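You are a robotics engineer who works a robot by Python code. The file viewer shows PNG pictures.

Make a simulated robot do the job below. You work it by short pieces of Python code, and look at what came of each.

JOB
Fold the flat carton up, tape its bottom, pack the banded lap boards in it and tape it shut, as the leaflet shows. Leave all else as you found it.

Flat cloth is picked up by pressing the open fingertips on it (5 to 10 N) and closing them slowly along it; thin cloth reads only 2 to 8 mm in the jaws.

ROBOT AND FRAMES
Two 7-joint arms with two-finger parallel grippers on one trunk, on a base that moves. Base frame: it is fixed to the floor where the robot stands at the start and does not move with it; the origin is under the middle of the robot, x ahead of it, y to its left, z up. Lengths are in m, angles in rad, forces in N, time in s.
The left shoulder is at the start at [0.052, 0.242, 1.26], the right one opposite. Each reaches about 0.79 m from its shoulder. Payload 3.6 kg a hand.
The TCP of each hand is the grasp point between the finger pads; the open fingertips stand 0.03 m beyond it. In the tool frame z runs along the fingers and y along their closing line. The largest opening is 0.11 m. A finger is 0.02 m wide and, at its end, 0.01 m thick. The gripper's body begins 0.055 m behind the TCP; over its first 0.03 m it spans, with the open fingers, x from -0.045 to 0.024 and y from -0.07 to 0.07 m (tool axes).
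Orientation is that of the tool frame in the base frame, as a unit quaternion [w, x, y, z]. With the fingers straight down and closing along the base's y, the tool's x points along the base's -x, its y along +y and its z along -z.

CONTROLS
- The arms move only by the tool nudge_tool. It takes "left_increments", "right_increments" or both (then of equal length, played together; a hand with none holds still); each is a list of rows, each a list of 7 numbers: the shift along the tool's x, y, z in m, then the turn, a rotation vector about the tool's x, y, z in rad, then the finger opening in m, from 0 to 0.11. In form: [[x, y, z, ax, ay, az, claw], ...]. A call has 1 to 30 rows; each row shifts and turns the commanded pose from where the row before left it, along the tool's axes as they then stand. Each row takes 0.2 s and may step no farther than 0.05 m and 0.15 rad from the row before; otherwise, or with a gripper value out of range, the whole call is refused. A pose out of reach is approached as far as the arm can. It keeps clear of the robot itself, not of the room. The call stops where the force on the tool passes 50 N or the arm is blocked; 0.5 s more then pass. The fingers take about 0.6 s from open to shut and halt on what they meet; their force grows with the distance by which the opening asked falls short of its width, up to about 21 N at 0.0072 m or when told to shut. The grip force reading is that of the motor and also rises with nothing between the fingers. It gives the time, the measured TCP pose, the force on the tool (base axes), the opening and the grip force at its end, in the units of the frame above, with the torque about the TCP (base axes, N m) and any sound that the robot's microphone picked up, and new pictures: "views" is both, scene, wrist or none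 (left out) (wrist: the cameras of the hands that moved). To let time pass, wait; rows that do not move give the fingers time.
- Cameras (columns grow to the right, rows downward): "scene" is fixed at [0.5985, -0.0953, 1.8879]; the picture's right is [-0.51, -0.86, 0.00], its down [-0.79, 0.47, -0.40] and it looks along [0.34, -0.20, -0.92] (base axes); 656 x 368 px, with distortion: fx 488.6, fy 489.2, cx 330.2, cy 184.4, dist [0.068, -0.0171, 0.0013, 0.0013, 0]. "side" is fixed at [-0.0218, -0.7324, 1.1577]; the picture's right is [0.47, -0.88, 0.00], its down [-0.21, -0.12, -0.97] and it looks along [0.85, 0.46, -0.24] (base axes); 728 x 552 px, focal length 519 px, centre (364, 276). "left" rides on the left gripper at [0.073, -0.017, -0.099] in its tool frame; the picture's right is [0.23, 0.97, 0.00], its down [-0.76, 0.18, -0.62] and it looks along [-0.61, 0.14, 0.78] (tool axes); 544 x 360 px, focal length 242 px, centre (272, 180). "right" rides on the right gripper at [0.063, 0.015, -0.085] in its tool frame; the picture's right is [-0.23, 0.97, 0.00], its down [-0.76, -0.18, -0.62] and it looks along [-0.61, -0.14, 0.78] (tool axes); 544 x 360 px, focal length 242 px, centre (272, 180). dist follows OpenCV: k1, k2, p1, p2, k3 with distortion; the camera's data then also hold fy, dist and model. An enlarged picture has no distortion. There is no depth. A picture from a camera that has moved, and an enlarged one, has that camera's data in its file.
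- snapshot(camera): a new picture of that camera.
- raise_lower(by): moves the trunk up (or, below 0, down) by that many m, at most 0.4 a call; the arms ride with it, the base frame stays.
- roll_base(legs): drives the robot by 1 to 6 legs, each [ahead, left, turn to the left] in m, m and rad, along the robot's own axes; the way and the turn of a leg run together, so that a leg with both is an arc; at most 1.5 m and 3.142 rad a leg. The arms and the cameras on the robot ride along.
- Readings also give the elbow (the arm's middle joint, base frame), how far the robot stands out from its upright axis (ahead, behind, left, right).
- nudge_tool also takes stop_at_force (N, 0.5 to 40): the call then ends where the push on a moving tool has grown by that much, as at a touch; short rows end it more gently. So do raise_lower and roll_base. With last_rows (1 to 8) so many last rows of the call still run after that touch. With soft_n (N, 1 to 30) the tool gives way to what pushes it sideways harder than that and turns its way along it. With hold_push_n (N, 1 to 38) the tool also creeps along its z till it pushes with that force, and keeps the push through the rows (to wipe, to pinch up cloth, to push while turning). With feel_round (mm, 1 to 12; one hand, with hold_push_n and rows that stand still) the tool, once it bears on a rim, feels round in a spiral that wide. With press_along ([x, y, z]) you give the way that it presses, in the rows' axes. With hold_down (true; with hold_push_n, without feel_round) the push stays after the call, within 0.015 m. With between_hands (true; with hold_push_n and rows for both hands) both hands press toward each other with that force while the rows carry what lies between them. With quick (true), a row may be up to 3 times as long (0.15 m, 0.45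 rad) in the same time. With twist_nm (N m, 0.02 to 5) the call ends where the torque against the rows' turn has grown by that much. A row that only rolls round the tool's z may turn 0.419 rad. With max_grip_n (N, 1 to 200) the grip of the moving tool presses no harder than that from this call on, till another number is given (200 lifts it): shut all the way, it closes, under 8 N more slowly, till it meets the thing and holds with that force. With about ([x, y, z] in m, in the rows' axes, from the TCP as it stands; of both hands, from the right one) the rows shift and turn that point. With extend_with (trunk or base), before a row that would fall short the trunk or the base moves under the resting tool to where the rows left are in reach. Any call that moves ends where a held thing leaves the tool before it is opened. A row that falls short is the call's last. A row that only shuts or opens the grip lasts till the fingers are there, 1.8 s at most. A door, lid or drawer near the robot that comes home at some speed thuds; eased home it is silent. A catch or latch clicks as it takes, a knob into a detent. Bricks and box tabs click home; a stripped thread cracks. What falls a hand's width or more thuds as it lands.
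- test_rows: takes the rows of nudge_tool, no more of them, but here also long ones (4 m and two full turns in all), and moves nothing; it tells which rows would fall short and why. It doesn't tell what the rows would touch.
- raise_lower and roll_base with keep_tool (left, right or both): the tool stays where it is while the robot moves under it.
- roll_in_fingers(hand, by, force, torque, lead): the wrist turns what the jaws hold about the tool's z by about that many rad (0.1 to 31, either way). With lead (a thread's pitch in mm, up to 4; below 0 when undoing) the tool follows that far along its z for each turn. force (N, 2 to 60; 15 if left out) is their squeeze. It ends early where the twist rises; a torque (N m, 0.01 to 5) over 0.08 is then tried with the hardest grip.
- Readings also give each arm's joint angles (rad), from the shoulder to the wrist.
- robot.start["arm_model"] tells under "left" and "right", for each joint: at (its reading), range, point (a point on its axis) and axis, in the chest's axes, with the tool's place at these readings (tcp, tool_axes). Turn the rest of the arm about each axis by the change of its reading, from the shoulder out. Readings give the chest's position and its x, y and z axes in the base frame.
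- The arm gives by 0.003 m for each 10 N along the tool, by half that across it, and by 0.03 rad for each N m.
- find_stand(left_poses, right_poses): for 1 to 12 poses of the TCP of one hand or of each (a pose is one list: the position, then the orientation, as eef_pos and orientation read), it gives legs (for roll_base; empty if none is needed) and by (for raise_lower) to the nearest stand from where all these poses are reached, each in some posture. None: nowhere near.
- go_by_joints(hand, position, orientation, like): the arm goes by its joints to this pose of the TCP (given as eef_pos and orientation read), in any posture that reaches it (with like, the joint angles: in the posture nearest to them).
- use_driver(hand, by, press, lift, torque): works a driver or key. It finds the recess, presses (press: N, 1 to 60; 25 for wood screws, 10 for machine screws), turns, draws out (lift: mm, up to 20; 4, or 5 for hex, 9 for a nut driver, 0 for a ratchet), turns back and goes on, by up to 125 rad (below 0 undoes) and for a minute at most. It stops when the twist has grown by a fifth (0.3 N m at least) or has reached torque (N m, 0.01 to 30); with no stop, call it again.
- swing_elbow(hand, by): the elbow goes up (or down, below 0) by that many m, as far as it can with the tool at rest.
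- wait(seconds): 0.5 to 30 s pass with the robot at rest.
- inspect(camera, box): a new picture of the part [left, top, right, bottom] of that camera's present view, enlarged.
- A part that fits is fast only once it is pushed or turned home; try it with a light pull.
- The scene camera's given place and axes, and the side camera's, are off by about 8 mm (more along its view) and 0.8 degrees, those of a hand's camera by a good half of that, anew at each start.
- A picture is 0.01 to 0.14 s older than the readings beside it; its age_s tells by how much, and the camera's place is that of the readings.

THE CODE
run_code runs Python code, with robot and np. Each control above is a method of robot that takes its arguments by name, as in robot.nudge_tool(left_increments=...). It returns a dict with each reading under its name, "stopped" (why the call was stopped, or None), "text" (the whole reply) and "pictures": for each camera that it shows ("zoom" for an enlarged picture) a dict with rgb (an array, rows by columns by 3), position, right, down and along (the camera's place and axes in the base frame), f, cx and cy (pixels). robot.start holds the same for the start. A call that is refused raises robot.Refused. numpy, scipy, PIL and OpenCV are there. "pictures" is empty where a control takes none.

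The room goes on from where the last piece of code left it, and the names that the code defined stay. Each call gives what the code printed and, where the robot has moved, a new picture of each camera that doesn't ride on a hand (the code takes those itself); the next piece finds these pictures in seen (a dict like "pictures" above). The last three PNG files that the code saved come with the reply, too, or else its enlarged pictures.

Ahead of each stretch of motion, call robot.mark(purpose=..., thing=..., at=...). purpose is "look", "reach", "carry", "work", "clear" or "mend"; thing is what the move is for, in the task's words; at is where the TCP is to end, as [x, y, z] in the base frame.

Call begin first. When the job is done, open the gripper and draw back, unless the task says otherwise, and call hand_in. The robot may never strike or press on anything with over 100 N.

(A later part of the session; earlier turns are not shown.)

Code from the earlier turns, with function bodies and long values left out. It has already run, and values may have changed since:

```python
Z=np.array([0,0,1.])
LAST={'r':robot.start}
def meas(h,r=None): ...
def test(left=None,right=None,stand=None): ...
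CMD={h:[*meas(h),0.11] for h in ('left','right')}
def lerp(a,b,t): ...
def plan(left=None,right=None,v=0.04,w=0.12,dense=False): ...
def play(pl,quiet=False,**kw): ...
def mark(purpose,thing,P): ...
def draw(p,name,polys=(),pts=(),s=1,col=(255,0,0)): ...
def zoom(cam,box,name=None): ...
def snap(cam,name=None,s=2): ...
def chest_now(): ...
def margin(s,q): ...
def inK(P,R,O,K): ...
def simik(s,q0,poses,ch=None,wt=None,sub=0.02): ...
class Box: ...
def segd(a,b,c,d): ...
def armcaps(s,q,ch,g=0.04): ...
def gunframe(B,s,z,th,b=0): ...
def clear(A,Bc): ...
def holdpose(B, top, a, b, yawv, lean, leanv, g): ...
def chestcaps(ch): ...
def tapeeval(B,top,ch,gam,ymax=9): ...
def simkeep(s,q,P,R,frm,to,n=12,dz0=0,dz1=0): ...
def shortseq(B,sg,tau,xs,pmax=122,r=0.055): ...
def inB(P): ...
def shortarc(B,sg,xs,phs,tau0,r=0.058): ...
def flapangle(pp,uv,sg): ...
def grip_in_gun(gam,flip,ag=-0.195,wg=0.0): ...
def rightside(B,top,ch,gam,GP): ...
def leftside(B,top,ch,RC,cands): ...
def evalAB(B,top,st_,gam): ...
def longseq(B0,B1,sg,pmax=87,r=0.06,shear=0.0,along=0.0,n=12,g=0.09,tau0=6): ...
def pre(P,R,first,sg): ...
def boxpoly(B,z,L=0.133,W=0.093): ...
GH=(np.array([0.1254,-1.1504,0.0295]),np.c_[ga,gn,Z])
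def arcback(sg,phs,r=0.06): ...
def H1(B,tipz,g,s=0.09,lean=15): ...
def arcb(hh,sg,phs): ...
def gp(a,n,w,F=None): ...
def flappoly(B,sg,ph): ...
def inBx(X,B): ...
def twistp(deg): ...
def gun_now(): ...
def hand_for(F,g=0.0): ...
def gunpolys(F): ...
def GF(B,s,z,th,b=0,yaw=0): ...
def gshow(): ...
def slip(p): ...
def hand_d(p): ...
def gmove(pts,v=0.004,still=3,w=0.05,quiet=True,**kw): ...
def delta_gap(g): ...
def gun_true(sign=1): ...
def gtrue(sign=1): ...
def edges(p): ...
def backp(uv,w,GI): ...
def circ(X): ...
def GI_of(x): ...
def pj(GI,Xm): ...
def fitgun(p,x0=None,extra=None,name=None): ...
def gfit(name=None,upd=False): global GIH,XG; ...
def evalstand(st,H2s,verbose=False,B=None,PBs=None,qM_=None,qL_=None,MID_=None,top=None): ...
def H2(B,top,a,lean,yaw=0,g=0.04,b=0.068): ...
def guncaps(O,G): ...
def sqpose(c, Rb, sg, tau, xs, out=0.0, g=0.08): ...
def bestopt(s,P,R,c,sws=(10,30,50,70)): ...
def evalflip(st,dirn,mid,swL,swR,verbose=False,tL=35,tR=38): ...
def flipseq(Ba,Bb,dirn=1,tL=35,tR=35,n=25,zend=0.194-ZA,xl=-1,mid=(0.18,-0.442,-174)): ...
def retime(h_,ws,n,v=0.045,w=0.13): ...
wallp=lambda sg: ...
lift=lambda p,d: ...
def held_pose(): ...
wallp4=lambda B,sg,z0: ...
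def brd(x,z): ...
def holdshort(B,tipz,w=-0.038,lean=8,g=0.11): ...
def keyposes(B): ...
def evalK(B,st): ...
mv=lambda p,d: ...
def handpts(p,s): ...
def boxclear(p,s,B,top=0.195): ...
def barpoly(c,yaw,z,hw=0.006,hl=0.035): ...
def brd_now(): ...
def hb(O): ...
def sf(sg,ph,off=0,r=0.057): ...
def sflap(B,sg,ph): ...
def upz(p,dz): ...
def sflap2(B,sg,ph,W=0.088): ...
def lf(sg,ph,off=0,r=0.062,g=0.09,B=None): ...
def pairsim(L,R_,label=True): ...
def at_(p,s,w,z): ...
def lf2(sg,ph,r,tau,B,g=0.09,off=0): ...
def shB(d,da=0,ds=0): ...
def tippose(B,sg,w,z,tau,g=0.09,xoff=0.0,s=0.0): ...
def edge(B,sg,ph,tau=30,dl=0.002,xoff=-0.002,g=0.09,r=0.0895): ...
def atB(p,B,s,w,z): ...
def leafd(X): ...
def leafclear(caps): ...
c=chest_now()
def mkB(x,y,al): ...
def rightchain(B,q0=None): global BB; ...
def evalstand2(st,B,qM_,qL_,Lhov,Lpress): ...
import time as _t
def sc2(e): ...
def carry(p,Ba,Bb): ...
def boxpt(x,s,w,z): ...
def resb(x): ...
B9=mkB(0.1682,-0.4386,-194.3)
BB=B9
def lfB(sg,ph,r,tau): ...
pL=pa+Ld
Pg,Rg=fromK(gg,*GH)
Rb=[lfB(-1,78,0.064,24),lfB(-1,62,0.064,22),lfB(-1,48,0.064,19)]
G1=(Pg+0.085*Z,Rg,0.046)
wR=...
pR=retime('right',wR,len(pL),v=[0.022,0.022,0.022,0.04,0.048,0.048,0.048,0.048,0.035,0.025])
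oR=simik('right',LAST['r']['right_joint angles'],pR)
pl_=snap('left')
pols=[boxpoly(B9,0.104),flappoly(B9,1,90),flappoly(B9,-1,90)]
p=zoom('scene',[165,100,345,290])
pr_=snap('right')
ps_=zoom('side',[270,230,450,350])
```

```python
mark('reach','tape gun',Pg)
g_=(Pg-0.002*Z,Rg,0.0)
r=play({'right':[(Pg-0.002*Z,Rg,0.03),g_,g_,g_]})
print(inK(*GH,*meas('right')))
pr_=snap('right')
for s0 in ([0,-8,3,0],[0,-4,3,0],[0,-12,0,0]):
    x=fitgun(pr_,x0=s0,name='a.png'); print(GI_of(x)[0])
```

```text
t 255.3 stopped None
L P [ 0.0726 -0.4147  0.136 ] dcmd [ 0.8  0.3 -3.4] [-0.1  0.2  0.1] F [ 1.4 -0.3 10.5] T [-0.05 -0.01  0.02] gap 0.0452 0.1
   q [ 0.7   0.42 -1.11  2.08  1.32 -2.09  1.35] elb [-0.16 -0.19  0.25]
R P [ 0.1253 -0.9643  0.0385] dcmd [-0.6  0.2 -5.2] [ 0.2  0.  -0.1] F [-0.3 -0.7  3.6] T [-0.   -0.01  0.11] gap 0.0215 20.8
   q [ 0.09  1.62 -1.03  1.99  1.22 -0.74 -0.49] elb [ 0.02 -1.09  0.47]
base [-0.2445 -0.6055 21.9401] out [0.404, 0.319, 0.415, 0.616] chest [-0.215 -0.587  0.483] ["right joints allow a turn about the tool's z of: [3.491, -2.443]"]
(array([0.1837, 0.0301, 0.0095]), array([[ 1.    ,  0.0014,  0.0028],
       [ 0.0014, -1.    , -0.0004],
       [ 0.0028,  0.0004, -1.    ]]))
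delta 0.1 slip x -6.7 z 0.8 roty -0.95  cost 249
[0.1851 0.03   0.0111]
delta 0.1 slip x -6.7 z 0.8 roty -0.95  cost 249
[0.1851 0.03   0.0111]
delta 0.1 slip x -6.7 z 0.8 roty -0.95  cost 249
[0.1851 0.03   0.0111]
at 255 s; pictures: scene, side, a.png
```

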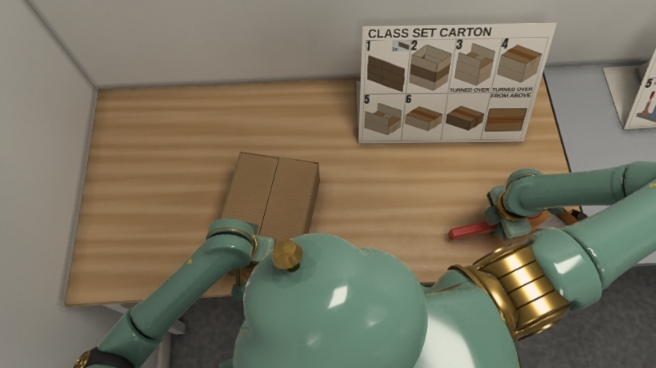

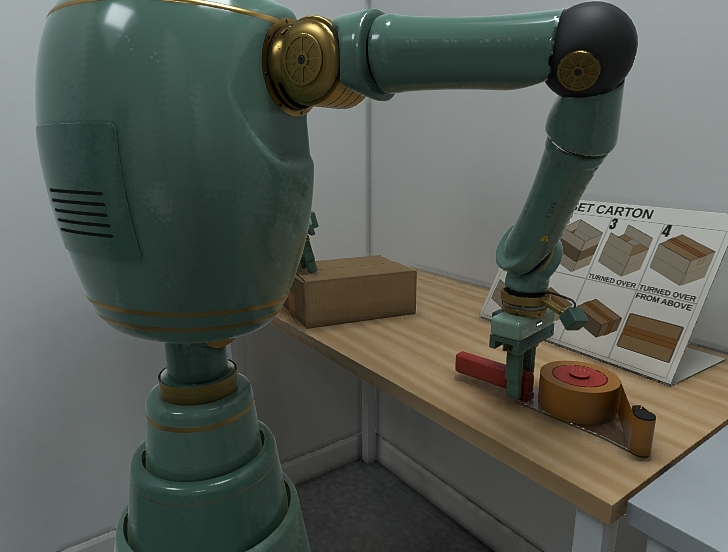

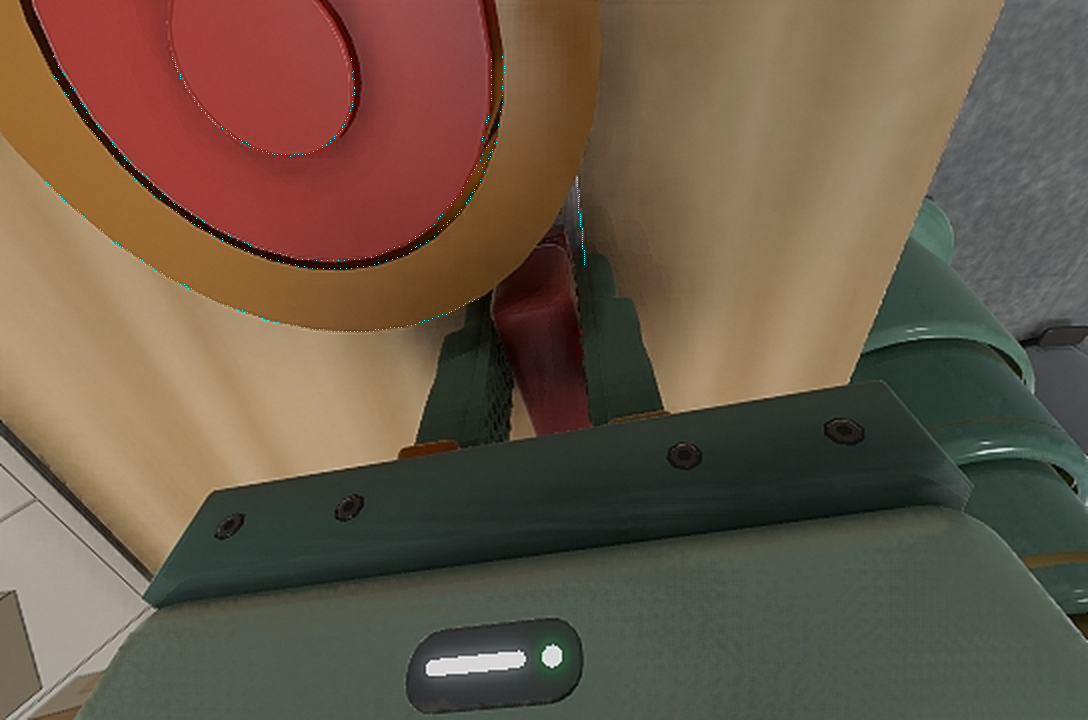

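```python
Gd=inK(*GH,*meas('right')); GIH=(np.array([0.185,0.0301,0.0098]),Gd[1]); GHnow=gun_now(); PgH=meas('right')
def gunbox(F,B,top=0.105):
    return min((min(np.linalg.norm(np.maximum(np.abs(inBx(c_[1]*(1-t)+c_[2]*t,B))-[0.132,0.092,top],0)) for t in np.linspace(0,1,7))-c_[3],c_[0]) for c_ in guncaps(*F))
def checkR(pl_,q0=None,ch=None,Lq=None,B=None):
    ch=ch or chest_now(); B=B or BB; o=simik('right',LAST['r']['right_joint angles'] if q0 is None else q0,pl_,ch)
    LC_=armcaps('left',np.array(LAST['r']['left_joint angles']) if Lq is None else Lq,ch,CMD['left'][2])
    for q,o_ in zip(pl_,o):
        F=(q[0]+q[1]@GIH[0],q[1]@GIH[1]); gc=guncaps(*F); A=armcaps('right',o_[0],ch,0.022)
        print(np.round(q[0],3),np.round(o_[0],2),'m %.2f e%.3f'%(margin('right',o_[0]),o_[3]),'roller',np.round(F[0],3),'leaf %.3f %s'%leafclear(A+gc),'box %.3f %s'%gunbox(F,B),'zmin %.3f'%min(min(c_[1][2],c_[2][2])-c_[3] for c_ in gc),'L %.3f'%clear(LC_,A+gc)[0],'ch %.3f'%clear((A+gc)[1:],chestcaps(ch))[0])
    return o
R0=tuple(CMD['right']); R0=(R0[0],R0[1],0.0)
k4=hand_d((-0.115,0.158,92,-0.12,0,0)); k5=hand_d((-0.158,0.135,104,-0.025,1,0)); k6=hand_d((-0.157,0.09,112,0,2,0)); k7=hand_d((-0.152,0.062,116,0,2,0))
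def ori(t): return lerp(R0,k4,t)[1]
wR=[(np.array([0.127,-0.96,0.07]),ori(0.0),0.0),(np.array([0.137,-0.935,0.135]),ori(0.13),0.0),(np.array([0.16,-0.87,0.215]),ori(0.38),0.0),(np.array([0.2,-0.75,0.3]),ori(0.72),0.0),k4,k5,k6,k7]
pR=plan(right=wR,v=[0.02,0.035,0.045,0.045,0.045,0.04,0.025,0.015],w=0.12,dense=True)['right']
print(len(pR)); o=checkR(pR)
```

```text
25
[ 0.126 -0.962  0.052] [ 0.09  1.65 -1.03  2.02  1.24 -0.75 -0.49] m 0.49 e0.000 roller [ 0.126 -1.149  0.043] leaf 0.151 roll box 0.324 handle zmin 0.007 L 0.331 ch 0.282
[ 0.127 -0.959  0.072] [ 0.1   1.71 -1.02  2.07  1.29 -0.74 -0.49] m 0.44 e0.000 roller [ 0.127 -1.146  0.061] leaf 0.154 roll box 0.321 handle zmin 0.025 L 0.331 ch 0.281
[ 0.132 -0.947  0.103] [ 0.12  1.81 -1.01  2.12  1.46 -0.62 -0.65] m 0.39 e0.000 roller [ 0.128 -1.132  0.074] leaf 0.159 roll box 0.307 handle zmin 0.038 L 0.331 ch 0.286
[ 0.137 -0.935  0.134] [ 0.15  1.91 -1.01  2.16  1.71 -0.52 -0.87] m 0.36 e0.000 roller [ 0.129 -1.117  0.087] leaf 0.167 roll box 0.297 handle zmin 0.052 L 0.331 ch 0.275
[ 0.143 -0.917  0.157] [ 0.23  1.94 -1.04  2.17  1.99 -0.5  -1.1 ] m 0.34 e0.000 roller [ 0.131 -1.091  0.09 ] leaf 0.169 roll box 0.284 handle zmin 0.056 L 0.331 ch 0.268
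[ 0.15  -0.898  0.18 ] [ 0.36  1.96 -1.1   2.18  2.23 -0.53 -1.28] m 0.33 e0.000 roller [ 0.134 -1.064  0.094] leaf 0.172 roll box 0.277 handle zmin 0.060 L 0.323 ch 0.264
[ 0.157 -0.88   0.203] [ 0.49  1.96 -1.15  2.19  2.43 -0.58 -1.39] m 0.33 e0.000 roller [ 0.137 -1.034  0.098] leaf 0.175 roll box 0.275 handle zmin 0.067 L 0.312 ch 0.263
[ 0.164 -0.858  0.223] [ 0.59  1.95 -1.19  2.19  2.57 -0.61 -1.45] m 0.29 e0.000 roller [ 0.141 -0.999  0.102] leaf 0.176 roll box 0.274 handle zmin 0.072 L 0.302 ch 0.262
[ 0.172 -0.833  0.241] [ 0.66  1.93 -1.21  2.2   2.69 -0.62 -1.48] m 0.18 e0.000 roller [ 0.146 -0.959  0.105] leaf 0.175 roll box 0.273 handle zmin 0.077 L 0.293 ch 0.262
[ 0.181 -0.808  0.259] [ 0.74  1.89 -1.23  2.21  2.78 -0.61 -1.51] m 0.08 e0.000 roller [ 0.152 -0.917  0.109] leaf 0.175 roll box 0.263 plate zmin 0.084 L 0.287 ch 0.262
[ 0.189 -0.783  0.277] [ 0.86  1.84 -1.3   2.22  2.85 -0.59 -1.52] m 0.01 e0.000 roller [ 0.158 -0.873  0.116] leaf 0.175 roll box 0.247 roll zmin 0.092 L 0.280 ch 0.255
[ 0.198 -0.757  0.295] [ 1.15  1.79 -1.51  2.23  2.86 -0.57 -1.48] m 0.00 e0.000 roller [ 0.165 -0.829  0.124] leaf 0.175 roll box 0.228 roll zmin 0.102 L 0.271 ch 0.248
[ 0.214 -0.724  0.307] [ 1.59  1.7  -1.9   2.21  2.86 -0.5  -1.47] m 0.00 e0.000 roller [ 0.181 -0.776  0.13 ] leaf 0.165 roll box 0.189 roll zmin 0.109 L 0.256 ch 0.246
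[ 0.235 -0.687  0.318] [ 2.27  1.58 -2.57  2.18  2.86 -0.39 -1.73] m 0.00 e0.095 roller [ 0.201 -0.718  0.136] leaf 0.151 roll box 0.138 plate zmin 0.117 L 0.238 ch 0.255
[ 0.255 -0.651  0.328] [ 0.35  1.38 -0.58  2.11  2.86 -0.37 -1.57] m 0.00 e0.039 roller [ 0.222 -0.661  0.144] leaf 0.139 roll box 0.081 plate zmin 0.126 L 0.220 ch 0.258
[ 0.276 -0.614  0.338] [ 0.55  1.2  -0.73  2.04  2.86 -0.29 -1.53] m 0.00 e0.000 roller [ 0.243 -0.603  0.154] leaf 0.136 roll box 0.044 roller zmin 0.138 L 0.203 ch 0.264
[ 0.302 -0.587  0.335] [ 0.68  1.08 -0.83  1.92  2.86 -0.3  -1.5 ] m 0.01 e0.000 roller [ 0.262 -0.568  0.153] leaf 0.126 roll box 0.033 roller zmin 0.138 L 0.199 ch 0.286
[ 0.332 -0.566  0.325] [ 0.8   0.98 -0.92  1.76  2.86 -0.36 -1.42] m 0.01 e0.000 roller [ 0.281 -0.543  0.146] leaf 0.118 roll box 0.026 roller zmin 0.131 L 0.205 ch 0.299
[ 0.363 -0.544  0.315] [ 0.88  0.87 -0.97  1.59  2.86 -0.44 -1.35] m 0.00 e0.000 roller [ 0.301 -0.52   0.139] leaf 0.111 body box 0.023 roller zmin 0.124 L 0.215 ch 0.297
[ 0.387 -0.526  0.302] [ 0.92  0.76 -0.98  1.42  2.86 -0.52 -1.28] m 0.00 e0.000 roller [ 0.316 -0.5    0.131] leaf 0.091 body box 0.021 roller zmin 0.116 L 0.224 ch 0.285
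[ 0.398 -0.518  0.282] [ 0.9   0.69 -0.95  1.3   2.86 -0.6  -1.25] m 0.00 e0.000 roller [ 0.317 -0.491  0.114] leaf 0.078 body box 0.012 roller zmin 0.099 L 0.223 ch 0.274
[ 0.408 -0.511  0.261] [ 0.9   0.61 -0.92  1.17  2.86 -0.69 -1.22] m 0.00 e0.000 roller [ 0.319 -0.482  0.098] leaf 0.064 wr box 0.009 roller zmin 0.083 L 0.223 ch 0.262
[ 0.414 -0.507  0.244] [ 0.89  0.55 -0.88  1.06  2.86 -0.77 -1.2 ] m 0.00 e0.000 roller [ 0.319 -0.477  0.085] leaf 0.049 wr box 0.008 roller zmin 0.070 L 0.223 ch 0.252
[ 0.417 -0.508  0.229] [ 0.88  0.52 -0.85  0.99  2.86 -0.82 -1.19] m 0.00 e0.000 roller [ 0.317 -0.477  0.073] leaf 0.041 wr box 0.006 roller zmin 0.058 L 0.223 ch 0.245
[ 0.419 -0.508  0.215] [ 0.87  0.48 -0.82  0.92  2.86 -0.88 -1.18] m 0.00 e0.000 roller [ 0.315 -0.476  0.062] leaf 0.032 wr box 0.004 roller zmin 0.047 L 0.223 ch 0.238
at 255 s; pictures: none, as the robot has not moved
```

```python
q0=np.array(LAST['r']['right_joint angles']); c=chest_now()
def mkpath(x):
    return [(np.array([0.128,-0.958,0.068]),ori(0.0),0.0),(np.array([x[0],x[1],x[2]]),ori(x[3]),0.0),(np.array([x[4],x[5],x[6]]),ori(x[7]),0.0),hand_d((x[8],0.158,x[9],x[10],0,0)),k5,k6,k7]
def score(x):
    w_=mkpath(x); pl_=plan(right=w_,v=0.06,w=0.2,dense=True)['right']; o=simik('right',q0,pl_,c,sub=0.05)
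    m=min(min(margin('right',k[0]),k[0][3]-0.3) for k in o)-10*max(k[3] for k in o); mm=1
    for i,(q,k) in enumerate(zip(pl_[:-3],o)):
        F=(q[0]+q[1]@GIH[0],q[1]@GIH[1]); gc=guncaps(*F)
        if i>0: mm=min(mm,min(min(c_[1][2],c_[2][2])-c_[3] for c_ in gc)+0.005,leafclear(gc+armcaps('right',k[0],c,0.022)[1:3])[0]-0.03)
        if F[0][1]>-0.7 and i<len(pl_)-5: mm=min(mm,gunbox(F,B9)[0]+0.01)
    return min(m,mm*12,0.4)-0.004*len(pl_),m,mm,len(pl_)
rng=np.random.default_rng(0); x=np.array([0.17,-0.85,0.14,0.12,0.23,-0.70,0.22,0.4,-0.115,92,-0.10]); best=score(x); print(best); t0=_t.time()
sd=np.array([.02,.03,.02,.06,.02,.03,.02,.08,.01,5,.02])
while _t.time()-t0<25:
    y=x+sd*rng.normal(size=11)*(rng.random(11)<0.5)
    if not(0<=y[3]<=y[7]<=1): continue
    s_=score(y)
    if s_[0]>best[0]: x,best=y,s_
print(np.round(x,3),best); XC=x
pR=plan(right=mkpath(x),v=[0.02,0.04,0.045,0.045,0.04,0.025,0.015],w=0.12,dense=True)['right']; o=checkR(pR)
```

```text
(np.float64(0.2566101512819684), np.float64(0.3166101512819684), np.float64(0.04885421146591258), 15)
[ 0.219 -0.837  0.174  0.276  0.266 -0.676  0.188  0.432 -0.096 94.545 -0.083] (0.34, np.float64(0.43295127992338445), np.float64(0.039139978341616775), 15)
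[ 0.127 -0.961  0.053] [ 0.09  1.65 -1.02  2.02  1.25 -0.75 -0.48] m 0.49 e0.000 roller [ 0.127 -1.148  0.043] leaf 0.150 roll box 0.323 handle zmin 0.007 L 0.331 ch 0.282
[ 0.132 -0.952  0.073] [ 0.11  1.7  -1.    2.07  1.31 -0.76 -0.5 ] m 0.44 e0.000 roller [ 0.131 -1.14   0.059] leaf 0.149 roll box 0.313 handle zmin 0.023 L 0.331 ch 0.282
[ 0.152 -0.927  0.096] [ 0.15  1.72 -0.94  2.08  1.49 -0.75 -0.61] m 0.43 e0.000 roller [ 0.147 -1.112  0.065] leaf 0.138 roll box 0.282 handle zmin 0.029 L 0.331 ch 0.289
[ 0.172 -0.901  0.118] [ 0.19  1.72 -0.89  2.08  1.66 -0.76 -0.7 ] m 0.43 e0.000 roller [ 0.163 -1.082  0.07 ] leaf 0.129 roll box 0.253 handle zmin 0.035 L 0.331 ch 0.290
[ 0.191 -0.875  0.141] [ 0.24  1.7  -0.83  2.07  1.82 -0.8  -0.76] m 0.45 e0.000 roller [ 0.179 -1.051  0.076] leaf 0.120 roll box 0.229 handle zmin 0.042 L 0.315 ch 0.293
[ 0.211 -0.849  0.164] [ 0.28  1.67 -0.77  2.05  1.95 -0.84 -0.79] m 0.47 e0.000 roller [ 0.196 -1.018  0.083] leaf 0.112 roll box 0.211 handle zmin 0.049 L 0.298 ch 0.300
[ 0.226 -0.814  0.176] [ 0.32  1.57 -0.71  2.03  1.96 -0.92 -0.71] m 0.48 e0.000 roller [ 0.208 -0.975  0.082] leaf 0.103 roll box 0.186 handle zmin 0.050 L 0.277 ch 0.299
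[ 0.239 -0.771  0.18 ] [ 0.38  1.43 -0.67  2.02  1.9  -1.01 -0.58] m 0.49 e0.000 roller [ 0.219 -0.926  0.076] leaf 0.092 roll box 0.156 handle zmin 0.044 L 0.252 ch 0.291
[ 0.251 -0.728  0.184] [ 0.46  1.28 -0.67  1.99  1.85 -1.08 -0.47] m 0.52 e0.000 roller [ 0.229 -0.876  0.07 ] leaf 0.082 roll box 0.134 handle zmin 0.039 L 0.231 ch 0.286
[ 0.263 -0.685  0.187] [ 0.54  1.15 -0.69  1.95  1.79 -1.11 -0.39] m 0.56 e0.000 roller [ 0.239 -0.825  0.064] leaf 0.072 roll box 0.112 plate zmin 0.034 L 0.216 ch 0.284
[ 0.268 -0.665  0.203] [ 0.53  1.11 -0.66  1.95  1.81 -1.05 -0.41] m 0.57 e0.000 roller [ 0.24  -0.79   0.066] leaf 0.074 roll box 0.099 plate zmin 0.038 L 0.215 ch 0.282
[ 0.27  -0.65   0.223] [ 0.5   1.1  -0.61  1.96  1.85 -0.96 -0.44] m 0.55 e0.000 roller [ 0.239 -0.758  0.072] leaf 0.080 roll box 0.099 plate zmin 0.047 L 0.213 ch 0.279
[ 0.272 -0.636  0.242] [ 0.48  1.08 -0.57  1.97  1.88 -0.87 -0.48] m 0.54 e0.000 roller [ 0.238 -0.724  0.08 ] leaf 0.086 roll box 0.092 plate zmin 0.057 L 0.211 ch 0.276
[ 0.274 -0.621  0.262] [ 0.45  1.05 -0.53  1.98  1.9  -0.79 -0.51] m 0.53 e0.000 roller [ 0.237 -0.69   0.091] leaf 0.095 roll box 0.079 plate zmin 0.069 L 0.211 ch 0.273
[ 0.276 -0.607  0.281] [ 0.43  1.01 -0.49  1.99  1.91 -0.71 -0.54] m 0.53 e0.000 roller [ 0.237 -0.654  0.104] leaf 0.108 roll box 0.057 plate zmin 0.083 L 0.214 ch 0.270
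[ 0.278 -0.593  0.301] [ 0.41  0.95 -0.46  1.99  1.92 -0.64 -0.57] m 0.52 e0.000 roller [ 0.238 -0.618  0.119] leaf 0.121 roll box 0.030 plate zmin 0.100 L 0.205 ch 0.268
[ 0.28  -0.578  0.32 ] [ 0.41  0.89 -0.43  2.    1.91 -0.57 -0.59] m 0.51 e0.000 roller [ 0.239 -0.581  0.137] leaf 0.137 roll box 0.018 roller zmin 0.120 L 0.184 ch 0.265
[ 0.282 -0.564  0.339] [ 0.4   0.81 -0.41  2.    1.9  -0.5  -0.61] m 0.51 e0.000 roller [ 0.241 -0.545  0.157] leaf 0.155 roll box 0.037 roller zmin 0.142 L 0.171 ch 0.255
[ 0.316 -0.551  0.329] [ 0.49  0.72 -0.42  1.83  2.01 -0.6  -0.67] m 0.68 e0.000 roller [ 0.266 -0.529  0.15 ] leaf 0.139 roll box 0.030 roller zmin 0.135 L 0.186 ch 0.255
[ 0.352 -0.539  0.318] [ 0.58  0.63 -0.43  1.64  2.11 -0.7  -0.72] m 0.76 e0.000 roller [ 0.292 -0.515  0.142] leaf 0.122 body box 0.022 roller zmin 0.127 L 0.205 ch 0.246
[ 0.386 -0.527  0.305] [ 0.67  0.54 -0.44  1.43  2.19 -0.8  -0.77] m 0.67 e0.000 roller [ 0.315 -0.501  0.133] leaf 0.093 body box 0.023 roller zmin 0.118 L 0.224 ch 0.237
[ 0.396 -0.519  0.284] [ 0.69  0.48 -0.43  1.32  2.24 -0.85 -0.81] m 0.62 e0.000 roller [ 0.317 -0.492  0.116] leaf 0.077 wr box 0.012 roller zmin 0.101 L 0.223 ch 0.227
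[ 0.407 -0.512  0.263] [ 0.72  0.42 -0.42  1.18  2.29 -0.91 -0.85] m 0.57 e0.000 roller [ 0.319 -0.483  0.1  ] leaf 0.058 wr box 0.010 roller zmin 0.085 L 0.223 ch 0.219
[ 0.414 -0.507  0.245] [ 0.74  0.38 -0.41  1.06  2.34 -0.96 -0.88] m 0.53 e0.000 roller [ 0.319 -0.477  0.085] leaf 0.043 wr box 0.009 roller zmin 0.070 L 0.223 ch 0.213
[ 0.417 -0.508  0.23 ] [ 0.74  0.35 -0.4   0.99  2.37 -1.   -0.91] m 0.50 e0.000 roller [ 0.317 -0.477  0.074] leaf 0.035 wr box 0.006 roller zmin 0.059 L 0.223 ch 0.209
[ 0.419 -0.508  0.215] [ 0.76  0.33 -0.39  0.92  2.4  -1.04 -0.93] m 0.47 e0.000 roller [ 0.315 -0.476  0.062] leaf 0.027 wr box 0.004 roller zmin 0.047 L 0.223 ch 0.206
at 255 s; pictures: none, as the robot has not moved
```

```python
x=np.array([0.205,-0.855,0.16,0.22,0.258,-0.69,0.232,0.52,-0.108,94,-0.088])
w_=mkpath(x)[:-1]
pR=plan(right=w_,v=[0.02,0.04,0.045,0.045,0.04,0.025],w=0.12,dense=True)['right']; o=checkR(pR)
t=test(right=pR)
ok=min(margin('right',k[0]) for k in o)>0.3 and 'every row is in reach' in t
print(ok)
```

```text
[ 0.127 -0.961  0.053] [ 0.09  1.65 -1.02  2.02  1.25 -0.75 -0.48] m 0.49 e0.000 roller [ 0.127 -1.148  0.043] leaf 0.150 roll box 0.323 handle zmin 0.007 L 0.331 ch 0.282
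[ 0.132 -0.952  0.073] [ 0.11  1.7  -1.    2.07  1.31 -0.76 -0.5 ] m 0.44 e0.000 roller [ 0.131 -1.14   0.06 ] leaf 0.149 roll box 0.313 handle zmin 0.024 L 0.331 ch 0.281
[ 0.152 -0.927  0.096] [ 0.15  1.72 -0.94  2.08  1.48 -0.76 -0.59] m 0.43 e0.000 roller [ 0.147 -1.112  0.067] leaf 0.138 roll box 0.282 handle zmin 0.031 L 0.331 ch 0.287
[ 0.171 -0.901  0.119] [ 0.19  1.72 -0.88  2.09  1.65 -0.79 -0.67] m 0.43 e0.000 roller [ 0.163 -1.083  0.074] leaf 0.130 roll box 0.253 handle zmin 0.038 L 0.331 ch 0.290
[ 0.19  -0.875  0.142] [ 0.24  1.7  -0.82  2.08  1.79 -0.82 -0.72] m 0.43 e0.000 roller [ 0.179 -1.052  0.081] leaf 0.122 roll box 0.229 handle zmin 0.046 L 0.314 ch 0.292
[ 0.208 -0.846  0.164] [ 0.28  1.66 -0.76  2.07  1.91 -0.87 -0.73] m 0.45 e0.000 roller [ 0.193 -1.016  0.086] leaf 0.115 roll box 0.207 handle zmin 0.053 L 0.294 ch 0.296
[ 0.221 -0.807  0.181] [ 0.32  1.59 -0.71  2.07  1.95 -0.89 -0.69] m 0.45 e0.000 roller [ 0.202 -0.967  0.085] leaf 0.110 roll box 0.185 handle zmin 0.053 L 0.269 ch 0.291
[ 0.233 -0.767  0.198] [ 0.37  1.49 -0.66  2.06  1.97 -0.92 -0.63] m 0.45 e0.000 roller [ 0.211 -0.915  0.085] leaf 0.105 roll box 0.172 handle zmin 0.054 L 0.249 ch 0.285
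[ 0.246 -0.728  0.215] [ 0.42  1.38 -0.64  2.04  1.97 -0.93 -0.57] m 0.47 e0.000 roller [ 0.221 -0.862  0.086] leaf 0.100 roll box 0.164 plate zmin 0.057 L 0.237 ch 0.280
[ 0.258 -0.689  0.232] [ 0.48  1.27 -0.63  2.02  1.94 -0.92 -0.51] m 0.49 e0.000 roller [ 0.23  -0.807  0.089] leaf 0.095 roll box 0.137 plate zmin 0.062 L 0.228 ch 0.278
[ 0.263 -0.671  0.249] [ 0.47  1.24 -0.59  2.02  1.98 -0.84 -0.55] m 0.49 e0.000 roller [ 0.232 -0.771  0.093] leaf 0.098 roll box 0.130 plate zmin 0.068 L 0.224 ch 0.276
[ 0.268 -0.653  0.265] [ 0.45  1.2  -0.56  2.02  2.01 -0.76 -0.59] m 0.50 e0.000 roller [ 0.234 -0.733  0.099] leaf 0.100 roll box 0.115 plate zmin 0.076 L 0.223 ch 0.275
[ 0.273 -0.635  0.282] [ 0.44  1.14 -0.53  2.01  2.02 -0.69 -0.62] m 0.50 e0.000 roller [ 0.237 -0.694  0.107] leaf 0.103 roll box 0.092 plate zmin 0.086 L 0.224 ch 0.273
[ 0.278 -0.617  0.298] [ 0.44  1.08 -0.5   2.    2.03 -0.62 -0.65] m 0.51 e0.000 roller [ 0.24  -0.654  0.118] leaf 0.112 roll box 0.064 plate zmin 0.099 L 0.221 ch 0.272
[ 0.283 -0.599  0.315] [ 0.43  1.   -0.48  1.99  2.03 -0.56 -0.68] m 0.52 e0.000 roller [ 0.244 -0.614  0.132] leaf 0.123 roll box 0.030 plate zmin 0.114 L 0.207 ch 0.272
[ 0.287 -0.58   0.331] [ 0.44  0.91 -0.46  1.98  2.03 -0.5  -0.71] m 0.53 e0.000 roller [ 0.248 -0.573  0.148] leaf 0.136 roll box 0.027 roller zmin 0.132 L 0.189 ch 0.271
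[ 0.305 -0.563  0.335] [ 0.48  0.81 -0.47  1.9   2.06 -0.51 -0.74] m 0.62 e0.000 roller [ 0.261 -0.543  0.154] leaf 0.139 roll box 0.034 roller zmin 0.139 L 0.187 ch 0.266
[ 0.34  -0.548  0.323] [ 0.57  0.71 -0.48  1.72  2.14 -0.61 -0.77] m 0.72 e0.000 roller [ 0.285 -0.525  0.145] leaf 0.127 roll box 0.025 roller zmin 0.130 L 0.201 ch 0.260
[ 0.374 -0.533  0.311] [ 0.66  0.61 -0.5   1.51  2.22 -0.71 -0.79] m 0.64 e0.000 roller [ 0.308 -0.507  0.137] leaf 0.103 body box 0.023 roller zmin 0.122 L 0.219 ch 0.248
[ 0.392 -0.522  0.293] [ 0.7   0.54 -0.49  1.37  2.28 -0.79 -0.83] m 0.59 e0.000 roller [ 0.316 -0.495  0.123] leaf 0.085 body box 0.016 roller zmin 0.108 L 0.223 ch 0.238
[ 0.403 -0.515  0.272] [ 0.72  0.47 -0.48  1.24  2.33 -0.85 -0.87] m 0.53 e0.000 roller [ 0.318 -0.486  0.106] leaf 0.066 wr box 0.010 roller zmin 0.091 L 0.223 ch 0.229
[ 0.413 -0.507  0.25 ] [ 0.75  0.41 -0.47  1.09  2.38 -0.92 -0.91] m 0.48 e0.000 roller [ 0.32  -0.477  0.09 ] leaf 0.047 wr box 0.009 roller zmin 0.075 L 0.223 ch 0.220
every row is in reach
True
at 255 s; pictures: scene, side
```

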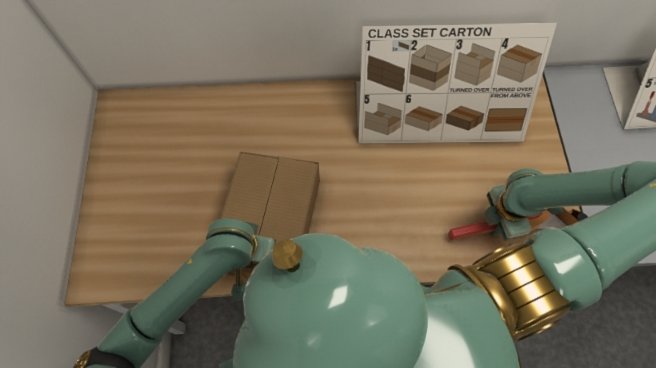

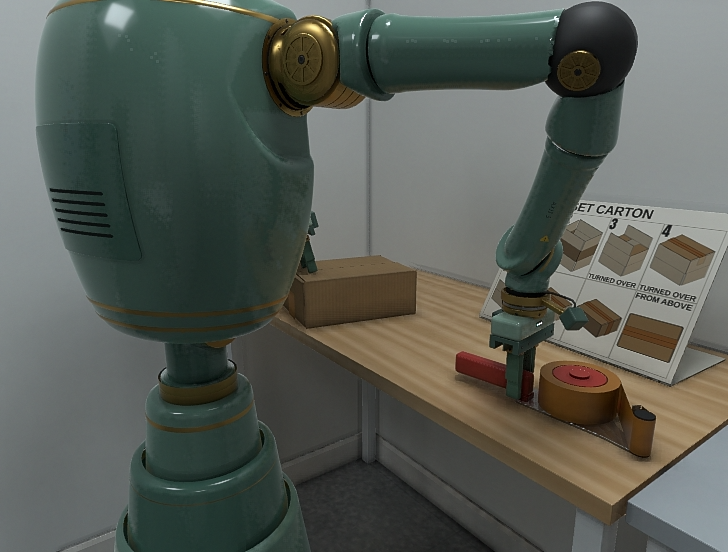

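```python
def gfit(name=None,upd=False):
    global GIH,XG
    p=snap('right'); g=delta_gap(LAST['r']['right_finger_gap']); best=None
    import io,contextlib
    for d in {g,-g,0.0}:
        for sx in (-7,0,7):
            buf=io.StringIO()
            with contextlib.redirect_stdout(buf): x=fitgun(p,x0=[d,sx,1,0])
            cst=float(buf.getvalue().split()[-1])
            if best is None or cst<best[0]: best=(cst,x)
    XG=fitgun(p,x0=best[1],name=name); GI=GI_of(XG); P,R=meas('right'); F=(P+R@GI[0],R@GI[1]); G=F[1]
    print('  seen roller',inBx(F[0],BB),'th %.1f'%np.degrees(np.arctan2(-G[2,0],-G[:,0]@BB.u)),'GI',GI[0])
    if upd: GIH=GI_of([0,*XG[1:]])
    return F
mark('carry','tape gun',pR[-1][0])
r=play({'right':pR[:20]}); gshow()
F=gfit('a.png')
ps_=zoom('side',[300,130,520,340]); draw(ps_,'b.png',gunpolys(F)+[boxpoly(B9,0.104,0.131,0.091)],s=1.5)
p=zoom('scene',[210,60,410,220]); draw(p,'c.png',gunpolys(F)+[boxpoly(B9,0.104,0.131,0.091)],s=2)
```

```text
t 259.9 stopped None
L P [ 0.0726 -0.4147  0.136 ] dcmd [ 0.8  0.3 -3.4] [-0.   0.1  0.1] F [ 0.2  0.2 11.4] T [-0.05  0.02 -0.02] gap 0.0453 0.0
   q [ 0.7   0.42 -1.11  2.08  1.32 -2.09  1.35] elb [-0.16 -0.19  0.25]
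R P [ 0.3936 -0.5223  0.2946] dcmd [-1.5 -0.2 -2. ] [ 0.2 -0.   0. ] F [-0.2  0.4 -4.3] T [ 0.    0.01 -0.01] gap 0.0215 20.8
   q [ 0.7   0.53 -0.47  1.37  2.24 -0.8  -0.79] elb [ 0.11 -0.87  0.27]
base [-0.2445 -0.6055 21.9401] out [0.657, 0.319, 0.415, 0.461] chest [-0.214 -0.587  0.482] ["right joints allow a turn about the tool's z of: [4.189, -2.443]"]
roller [-0.1591 -0.0184  0.125 ] th 106.1 F(u,w,z) [ 0.26  0.3  -4.3 ]  Tw 0.01 Tu -0.00 gap 0.0215 
delta -0.0 slip x -6.7 z 2.1 roty -0.09  cost 55
  seen roller [-0.1587 -0.0185  0.1249] th 106.4 GI [0.1852 0.0304 0.0097]
at 260 s; pictures: scene, side, a.png, b.png, c.png
```

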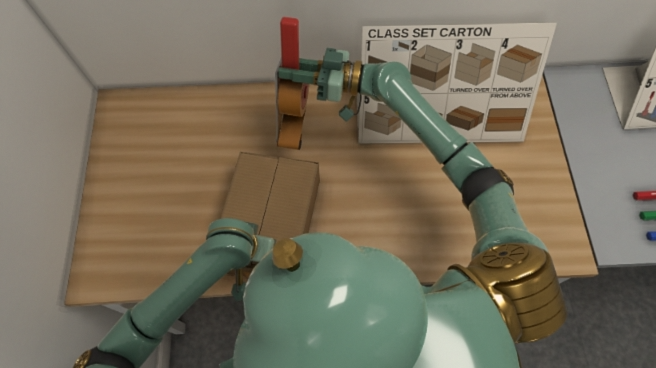

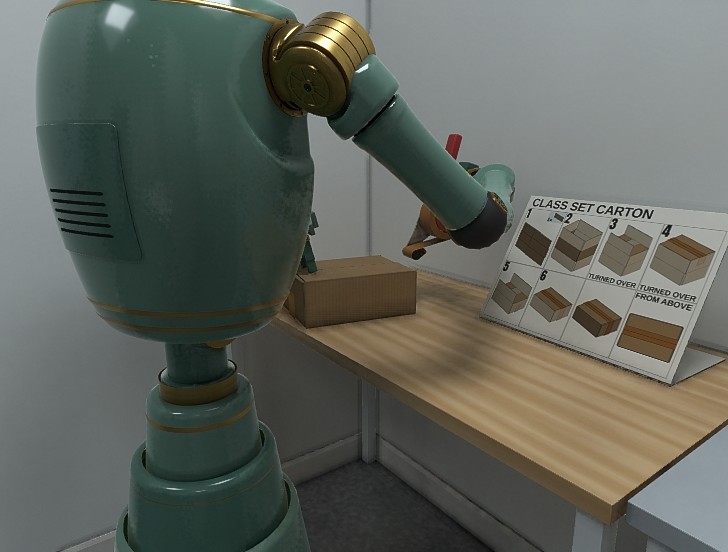

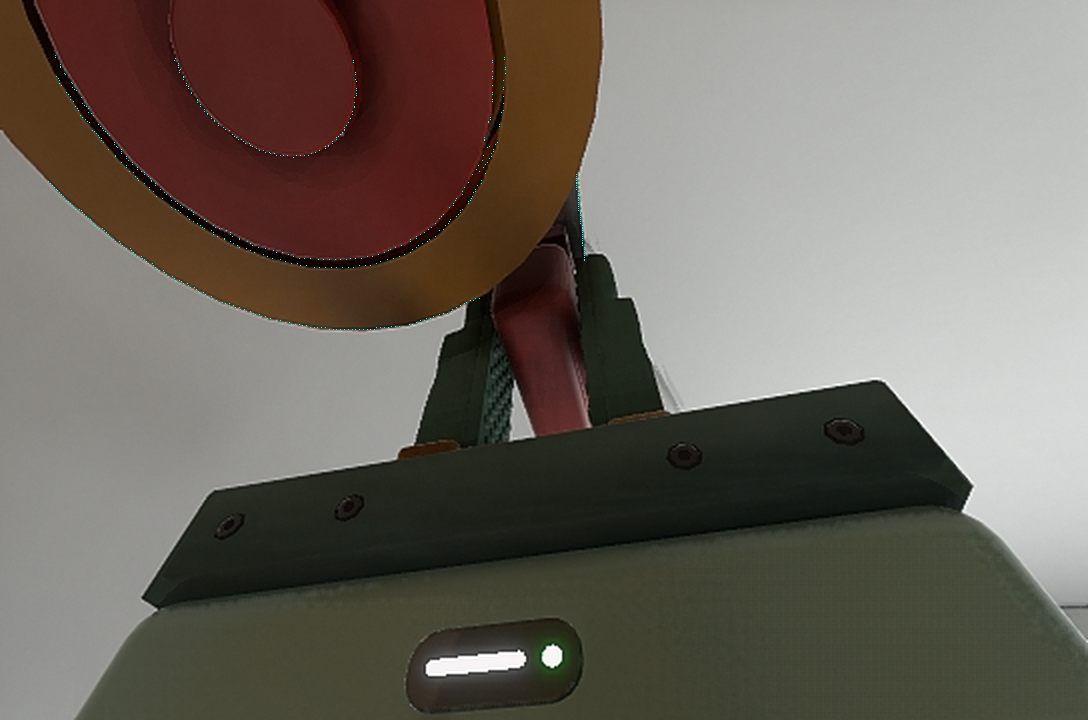

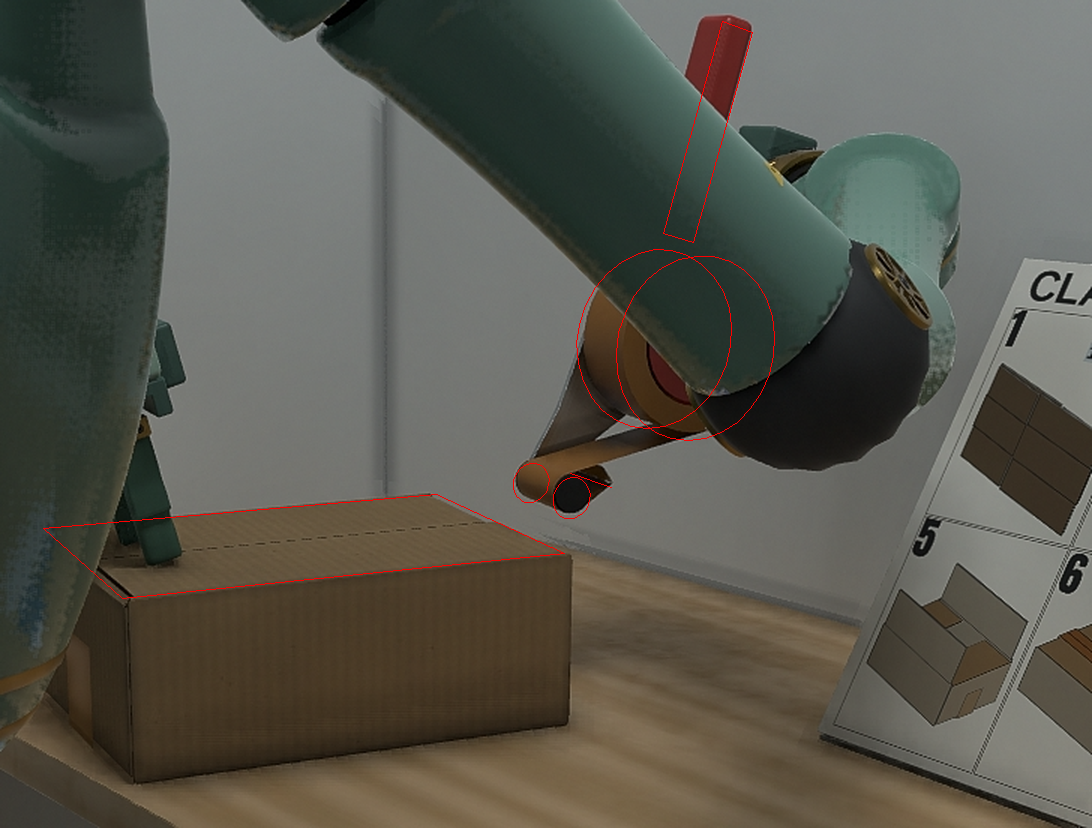

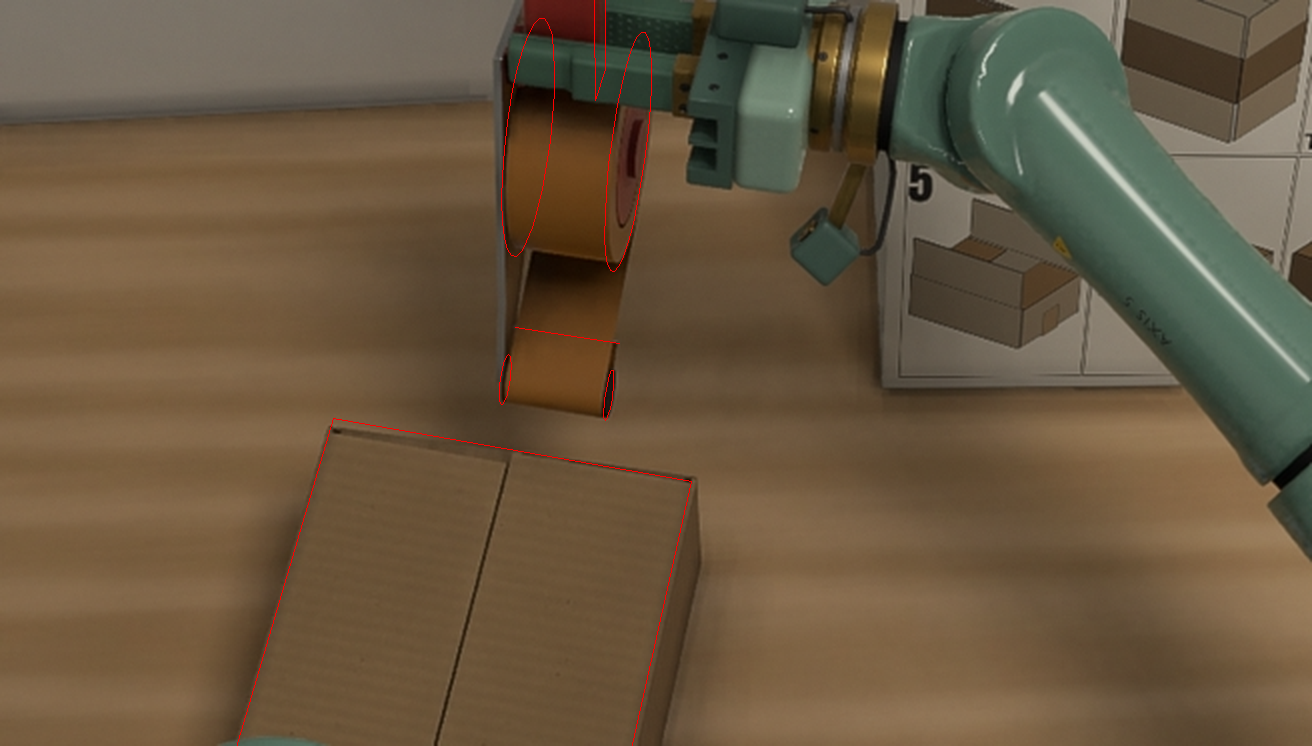

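```python
GIH=GI_of([0,*XG[1:]])
pts=[(-0.156,0.095,111,-0.002,2,0),(-0.152,0.072,114,0,2,0),(-0.148,0.060,116,0,2,0)]
mark('carry','tape gun',hand_d(pts[-1])[0])
r=gmove(pts,v=0.018,still=0,w=0.06)
F=gun_now(); print(leafclear(armcaps('right',np.array(r['right_joint angles']),chest_now(),0.022)))
ps_=zoom('side',[340,170,520,340]); draw(ps_,'b.png',gunpolys(F)+[boxpoly(B9,0.104,0.131,0.091)],s=1.5)
p=zoom('scene',[210,60,410,220]); draw(p,'c.png',gunpolys(F)+[boxpoly(B9,0.104,0.131,0.091)],s=2)
```

```text
t 261.2 None
roller [-0.1485 -0.0006  0.0627] th 116.1 F(u,w,z) [ 0.12 -0.63 -4.1 ]  Tw -0.06 Tu 0.04 gap 0.0215 
  left F(u,w,z) [ 0.3  0.2 11.6] qR [ 0.75  0.36 -0.44  0.96  2.42 -1.   -0.94]
(np.float64(0.03245519945258942), 'wr')
at 261 s; pictures: scene, side, b.png, c.png
```

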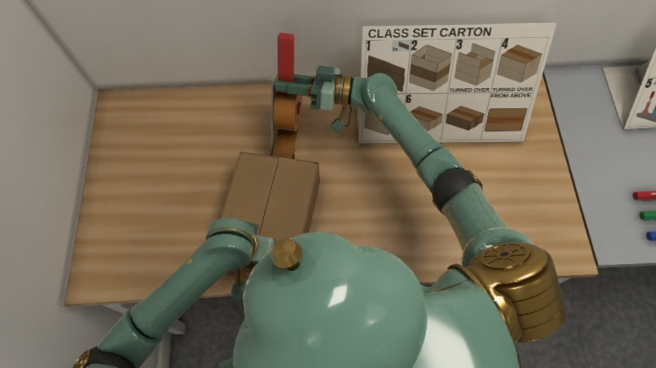

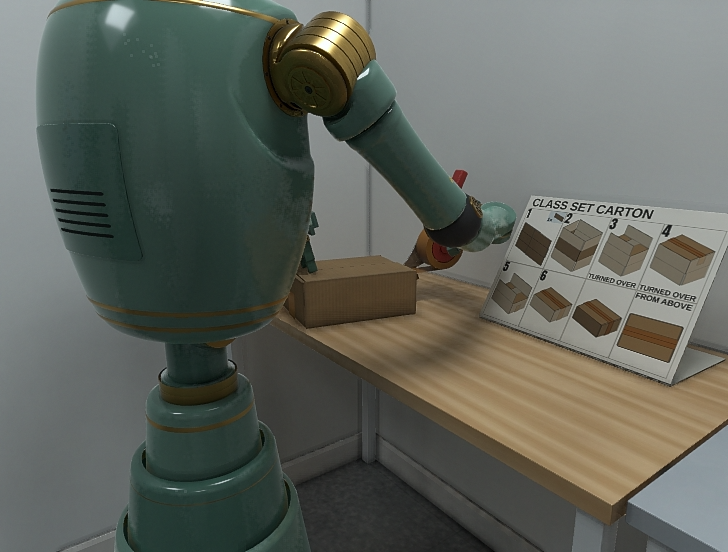

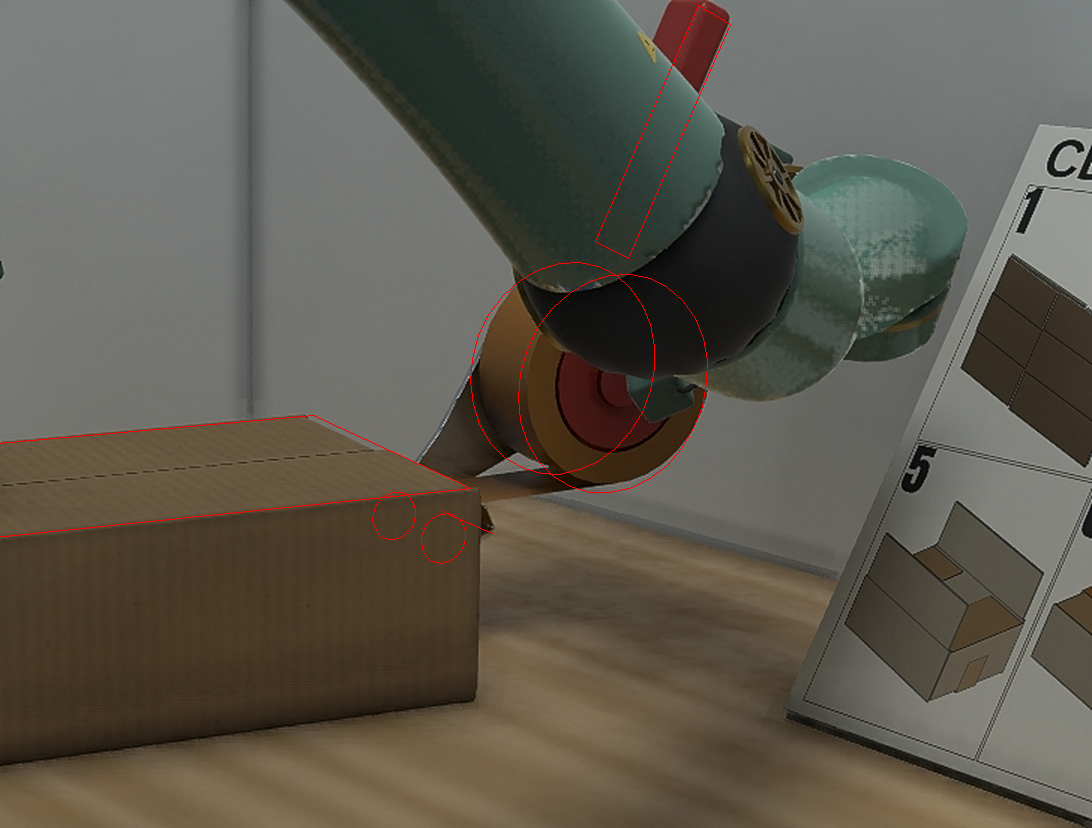

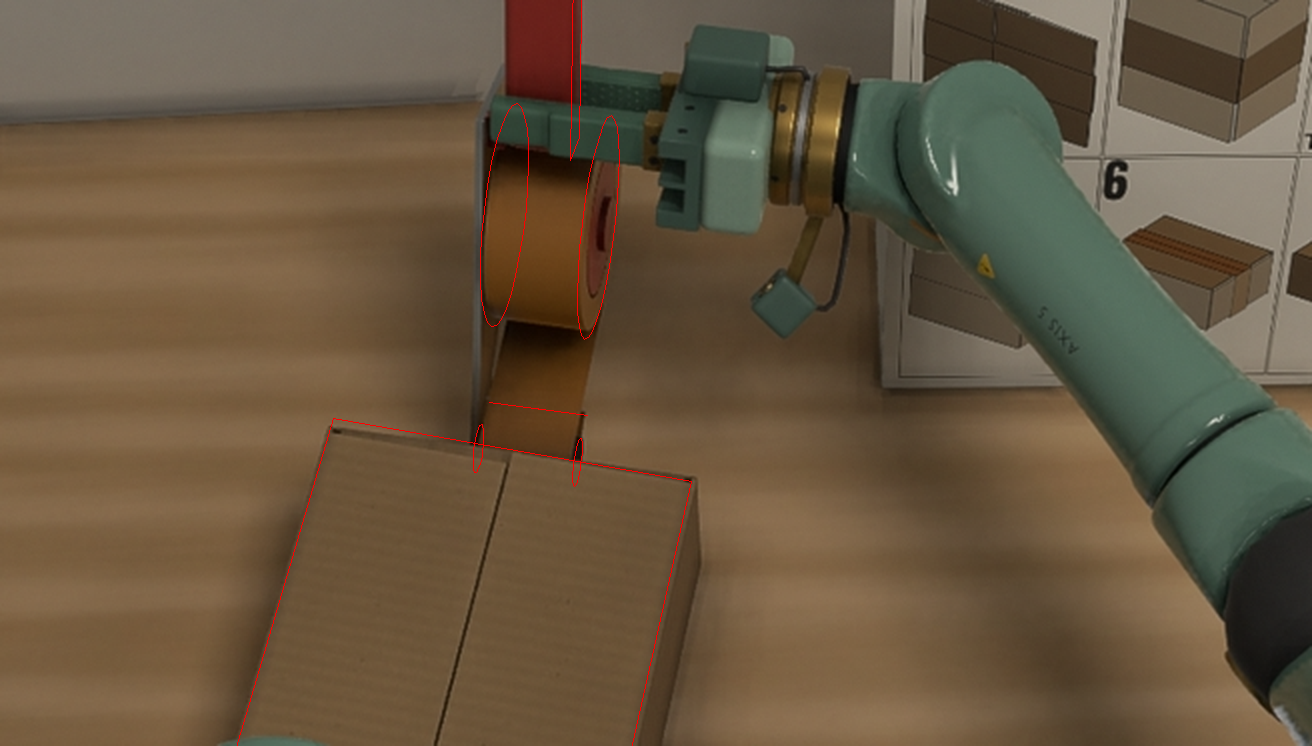

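```python
pts=[(-0.1432,0.061,116,0,2,0),(-0.1432,0.061,116,0,2,12)]
mark('work','tape on the far wall of the carton',hand_d(pts[-1])[0])
r=gmove(pts,v=0.004,still=3,w=0.06)
F=gfit('a.png')
p=zoom('scene',[250,110,330,180]); draw(p,'c.png',[boxpoly(B9,0.104,0.131,0.091)],s=1.5)
```

```text
t 262.9 None
roller [-0.1204 -0.0019  0.086 ] th 126.7 F(u,w,z) [-4.58  0.24 -4.01] mean Tw -0.76 Tu 0.03 gap 0.026 
  left F(u,w,z) [ 0.8  0.1 11.5] qR [ 0.74  0.38 -0.47  1.    2.44 -0.96 -0.76]
heard: rip
delta 10.9 slip x -4.2 z 2.3 roty -0.22  cost 49
  seen roller [-0.1465 -0.0006  0.0609] th 115.9 GI [ 0.19   -0.0056  0.0104]
at 263 s; pictures: scene, side, a.png, c.png
```

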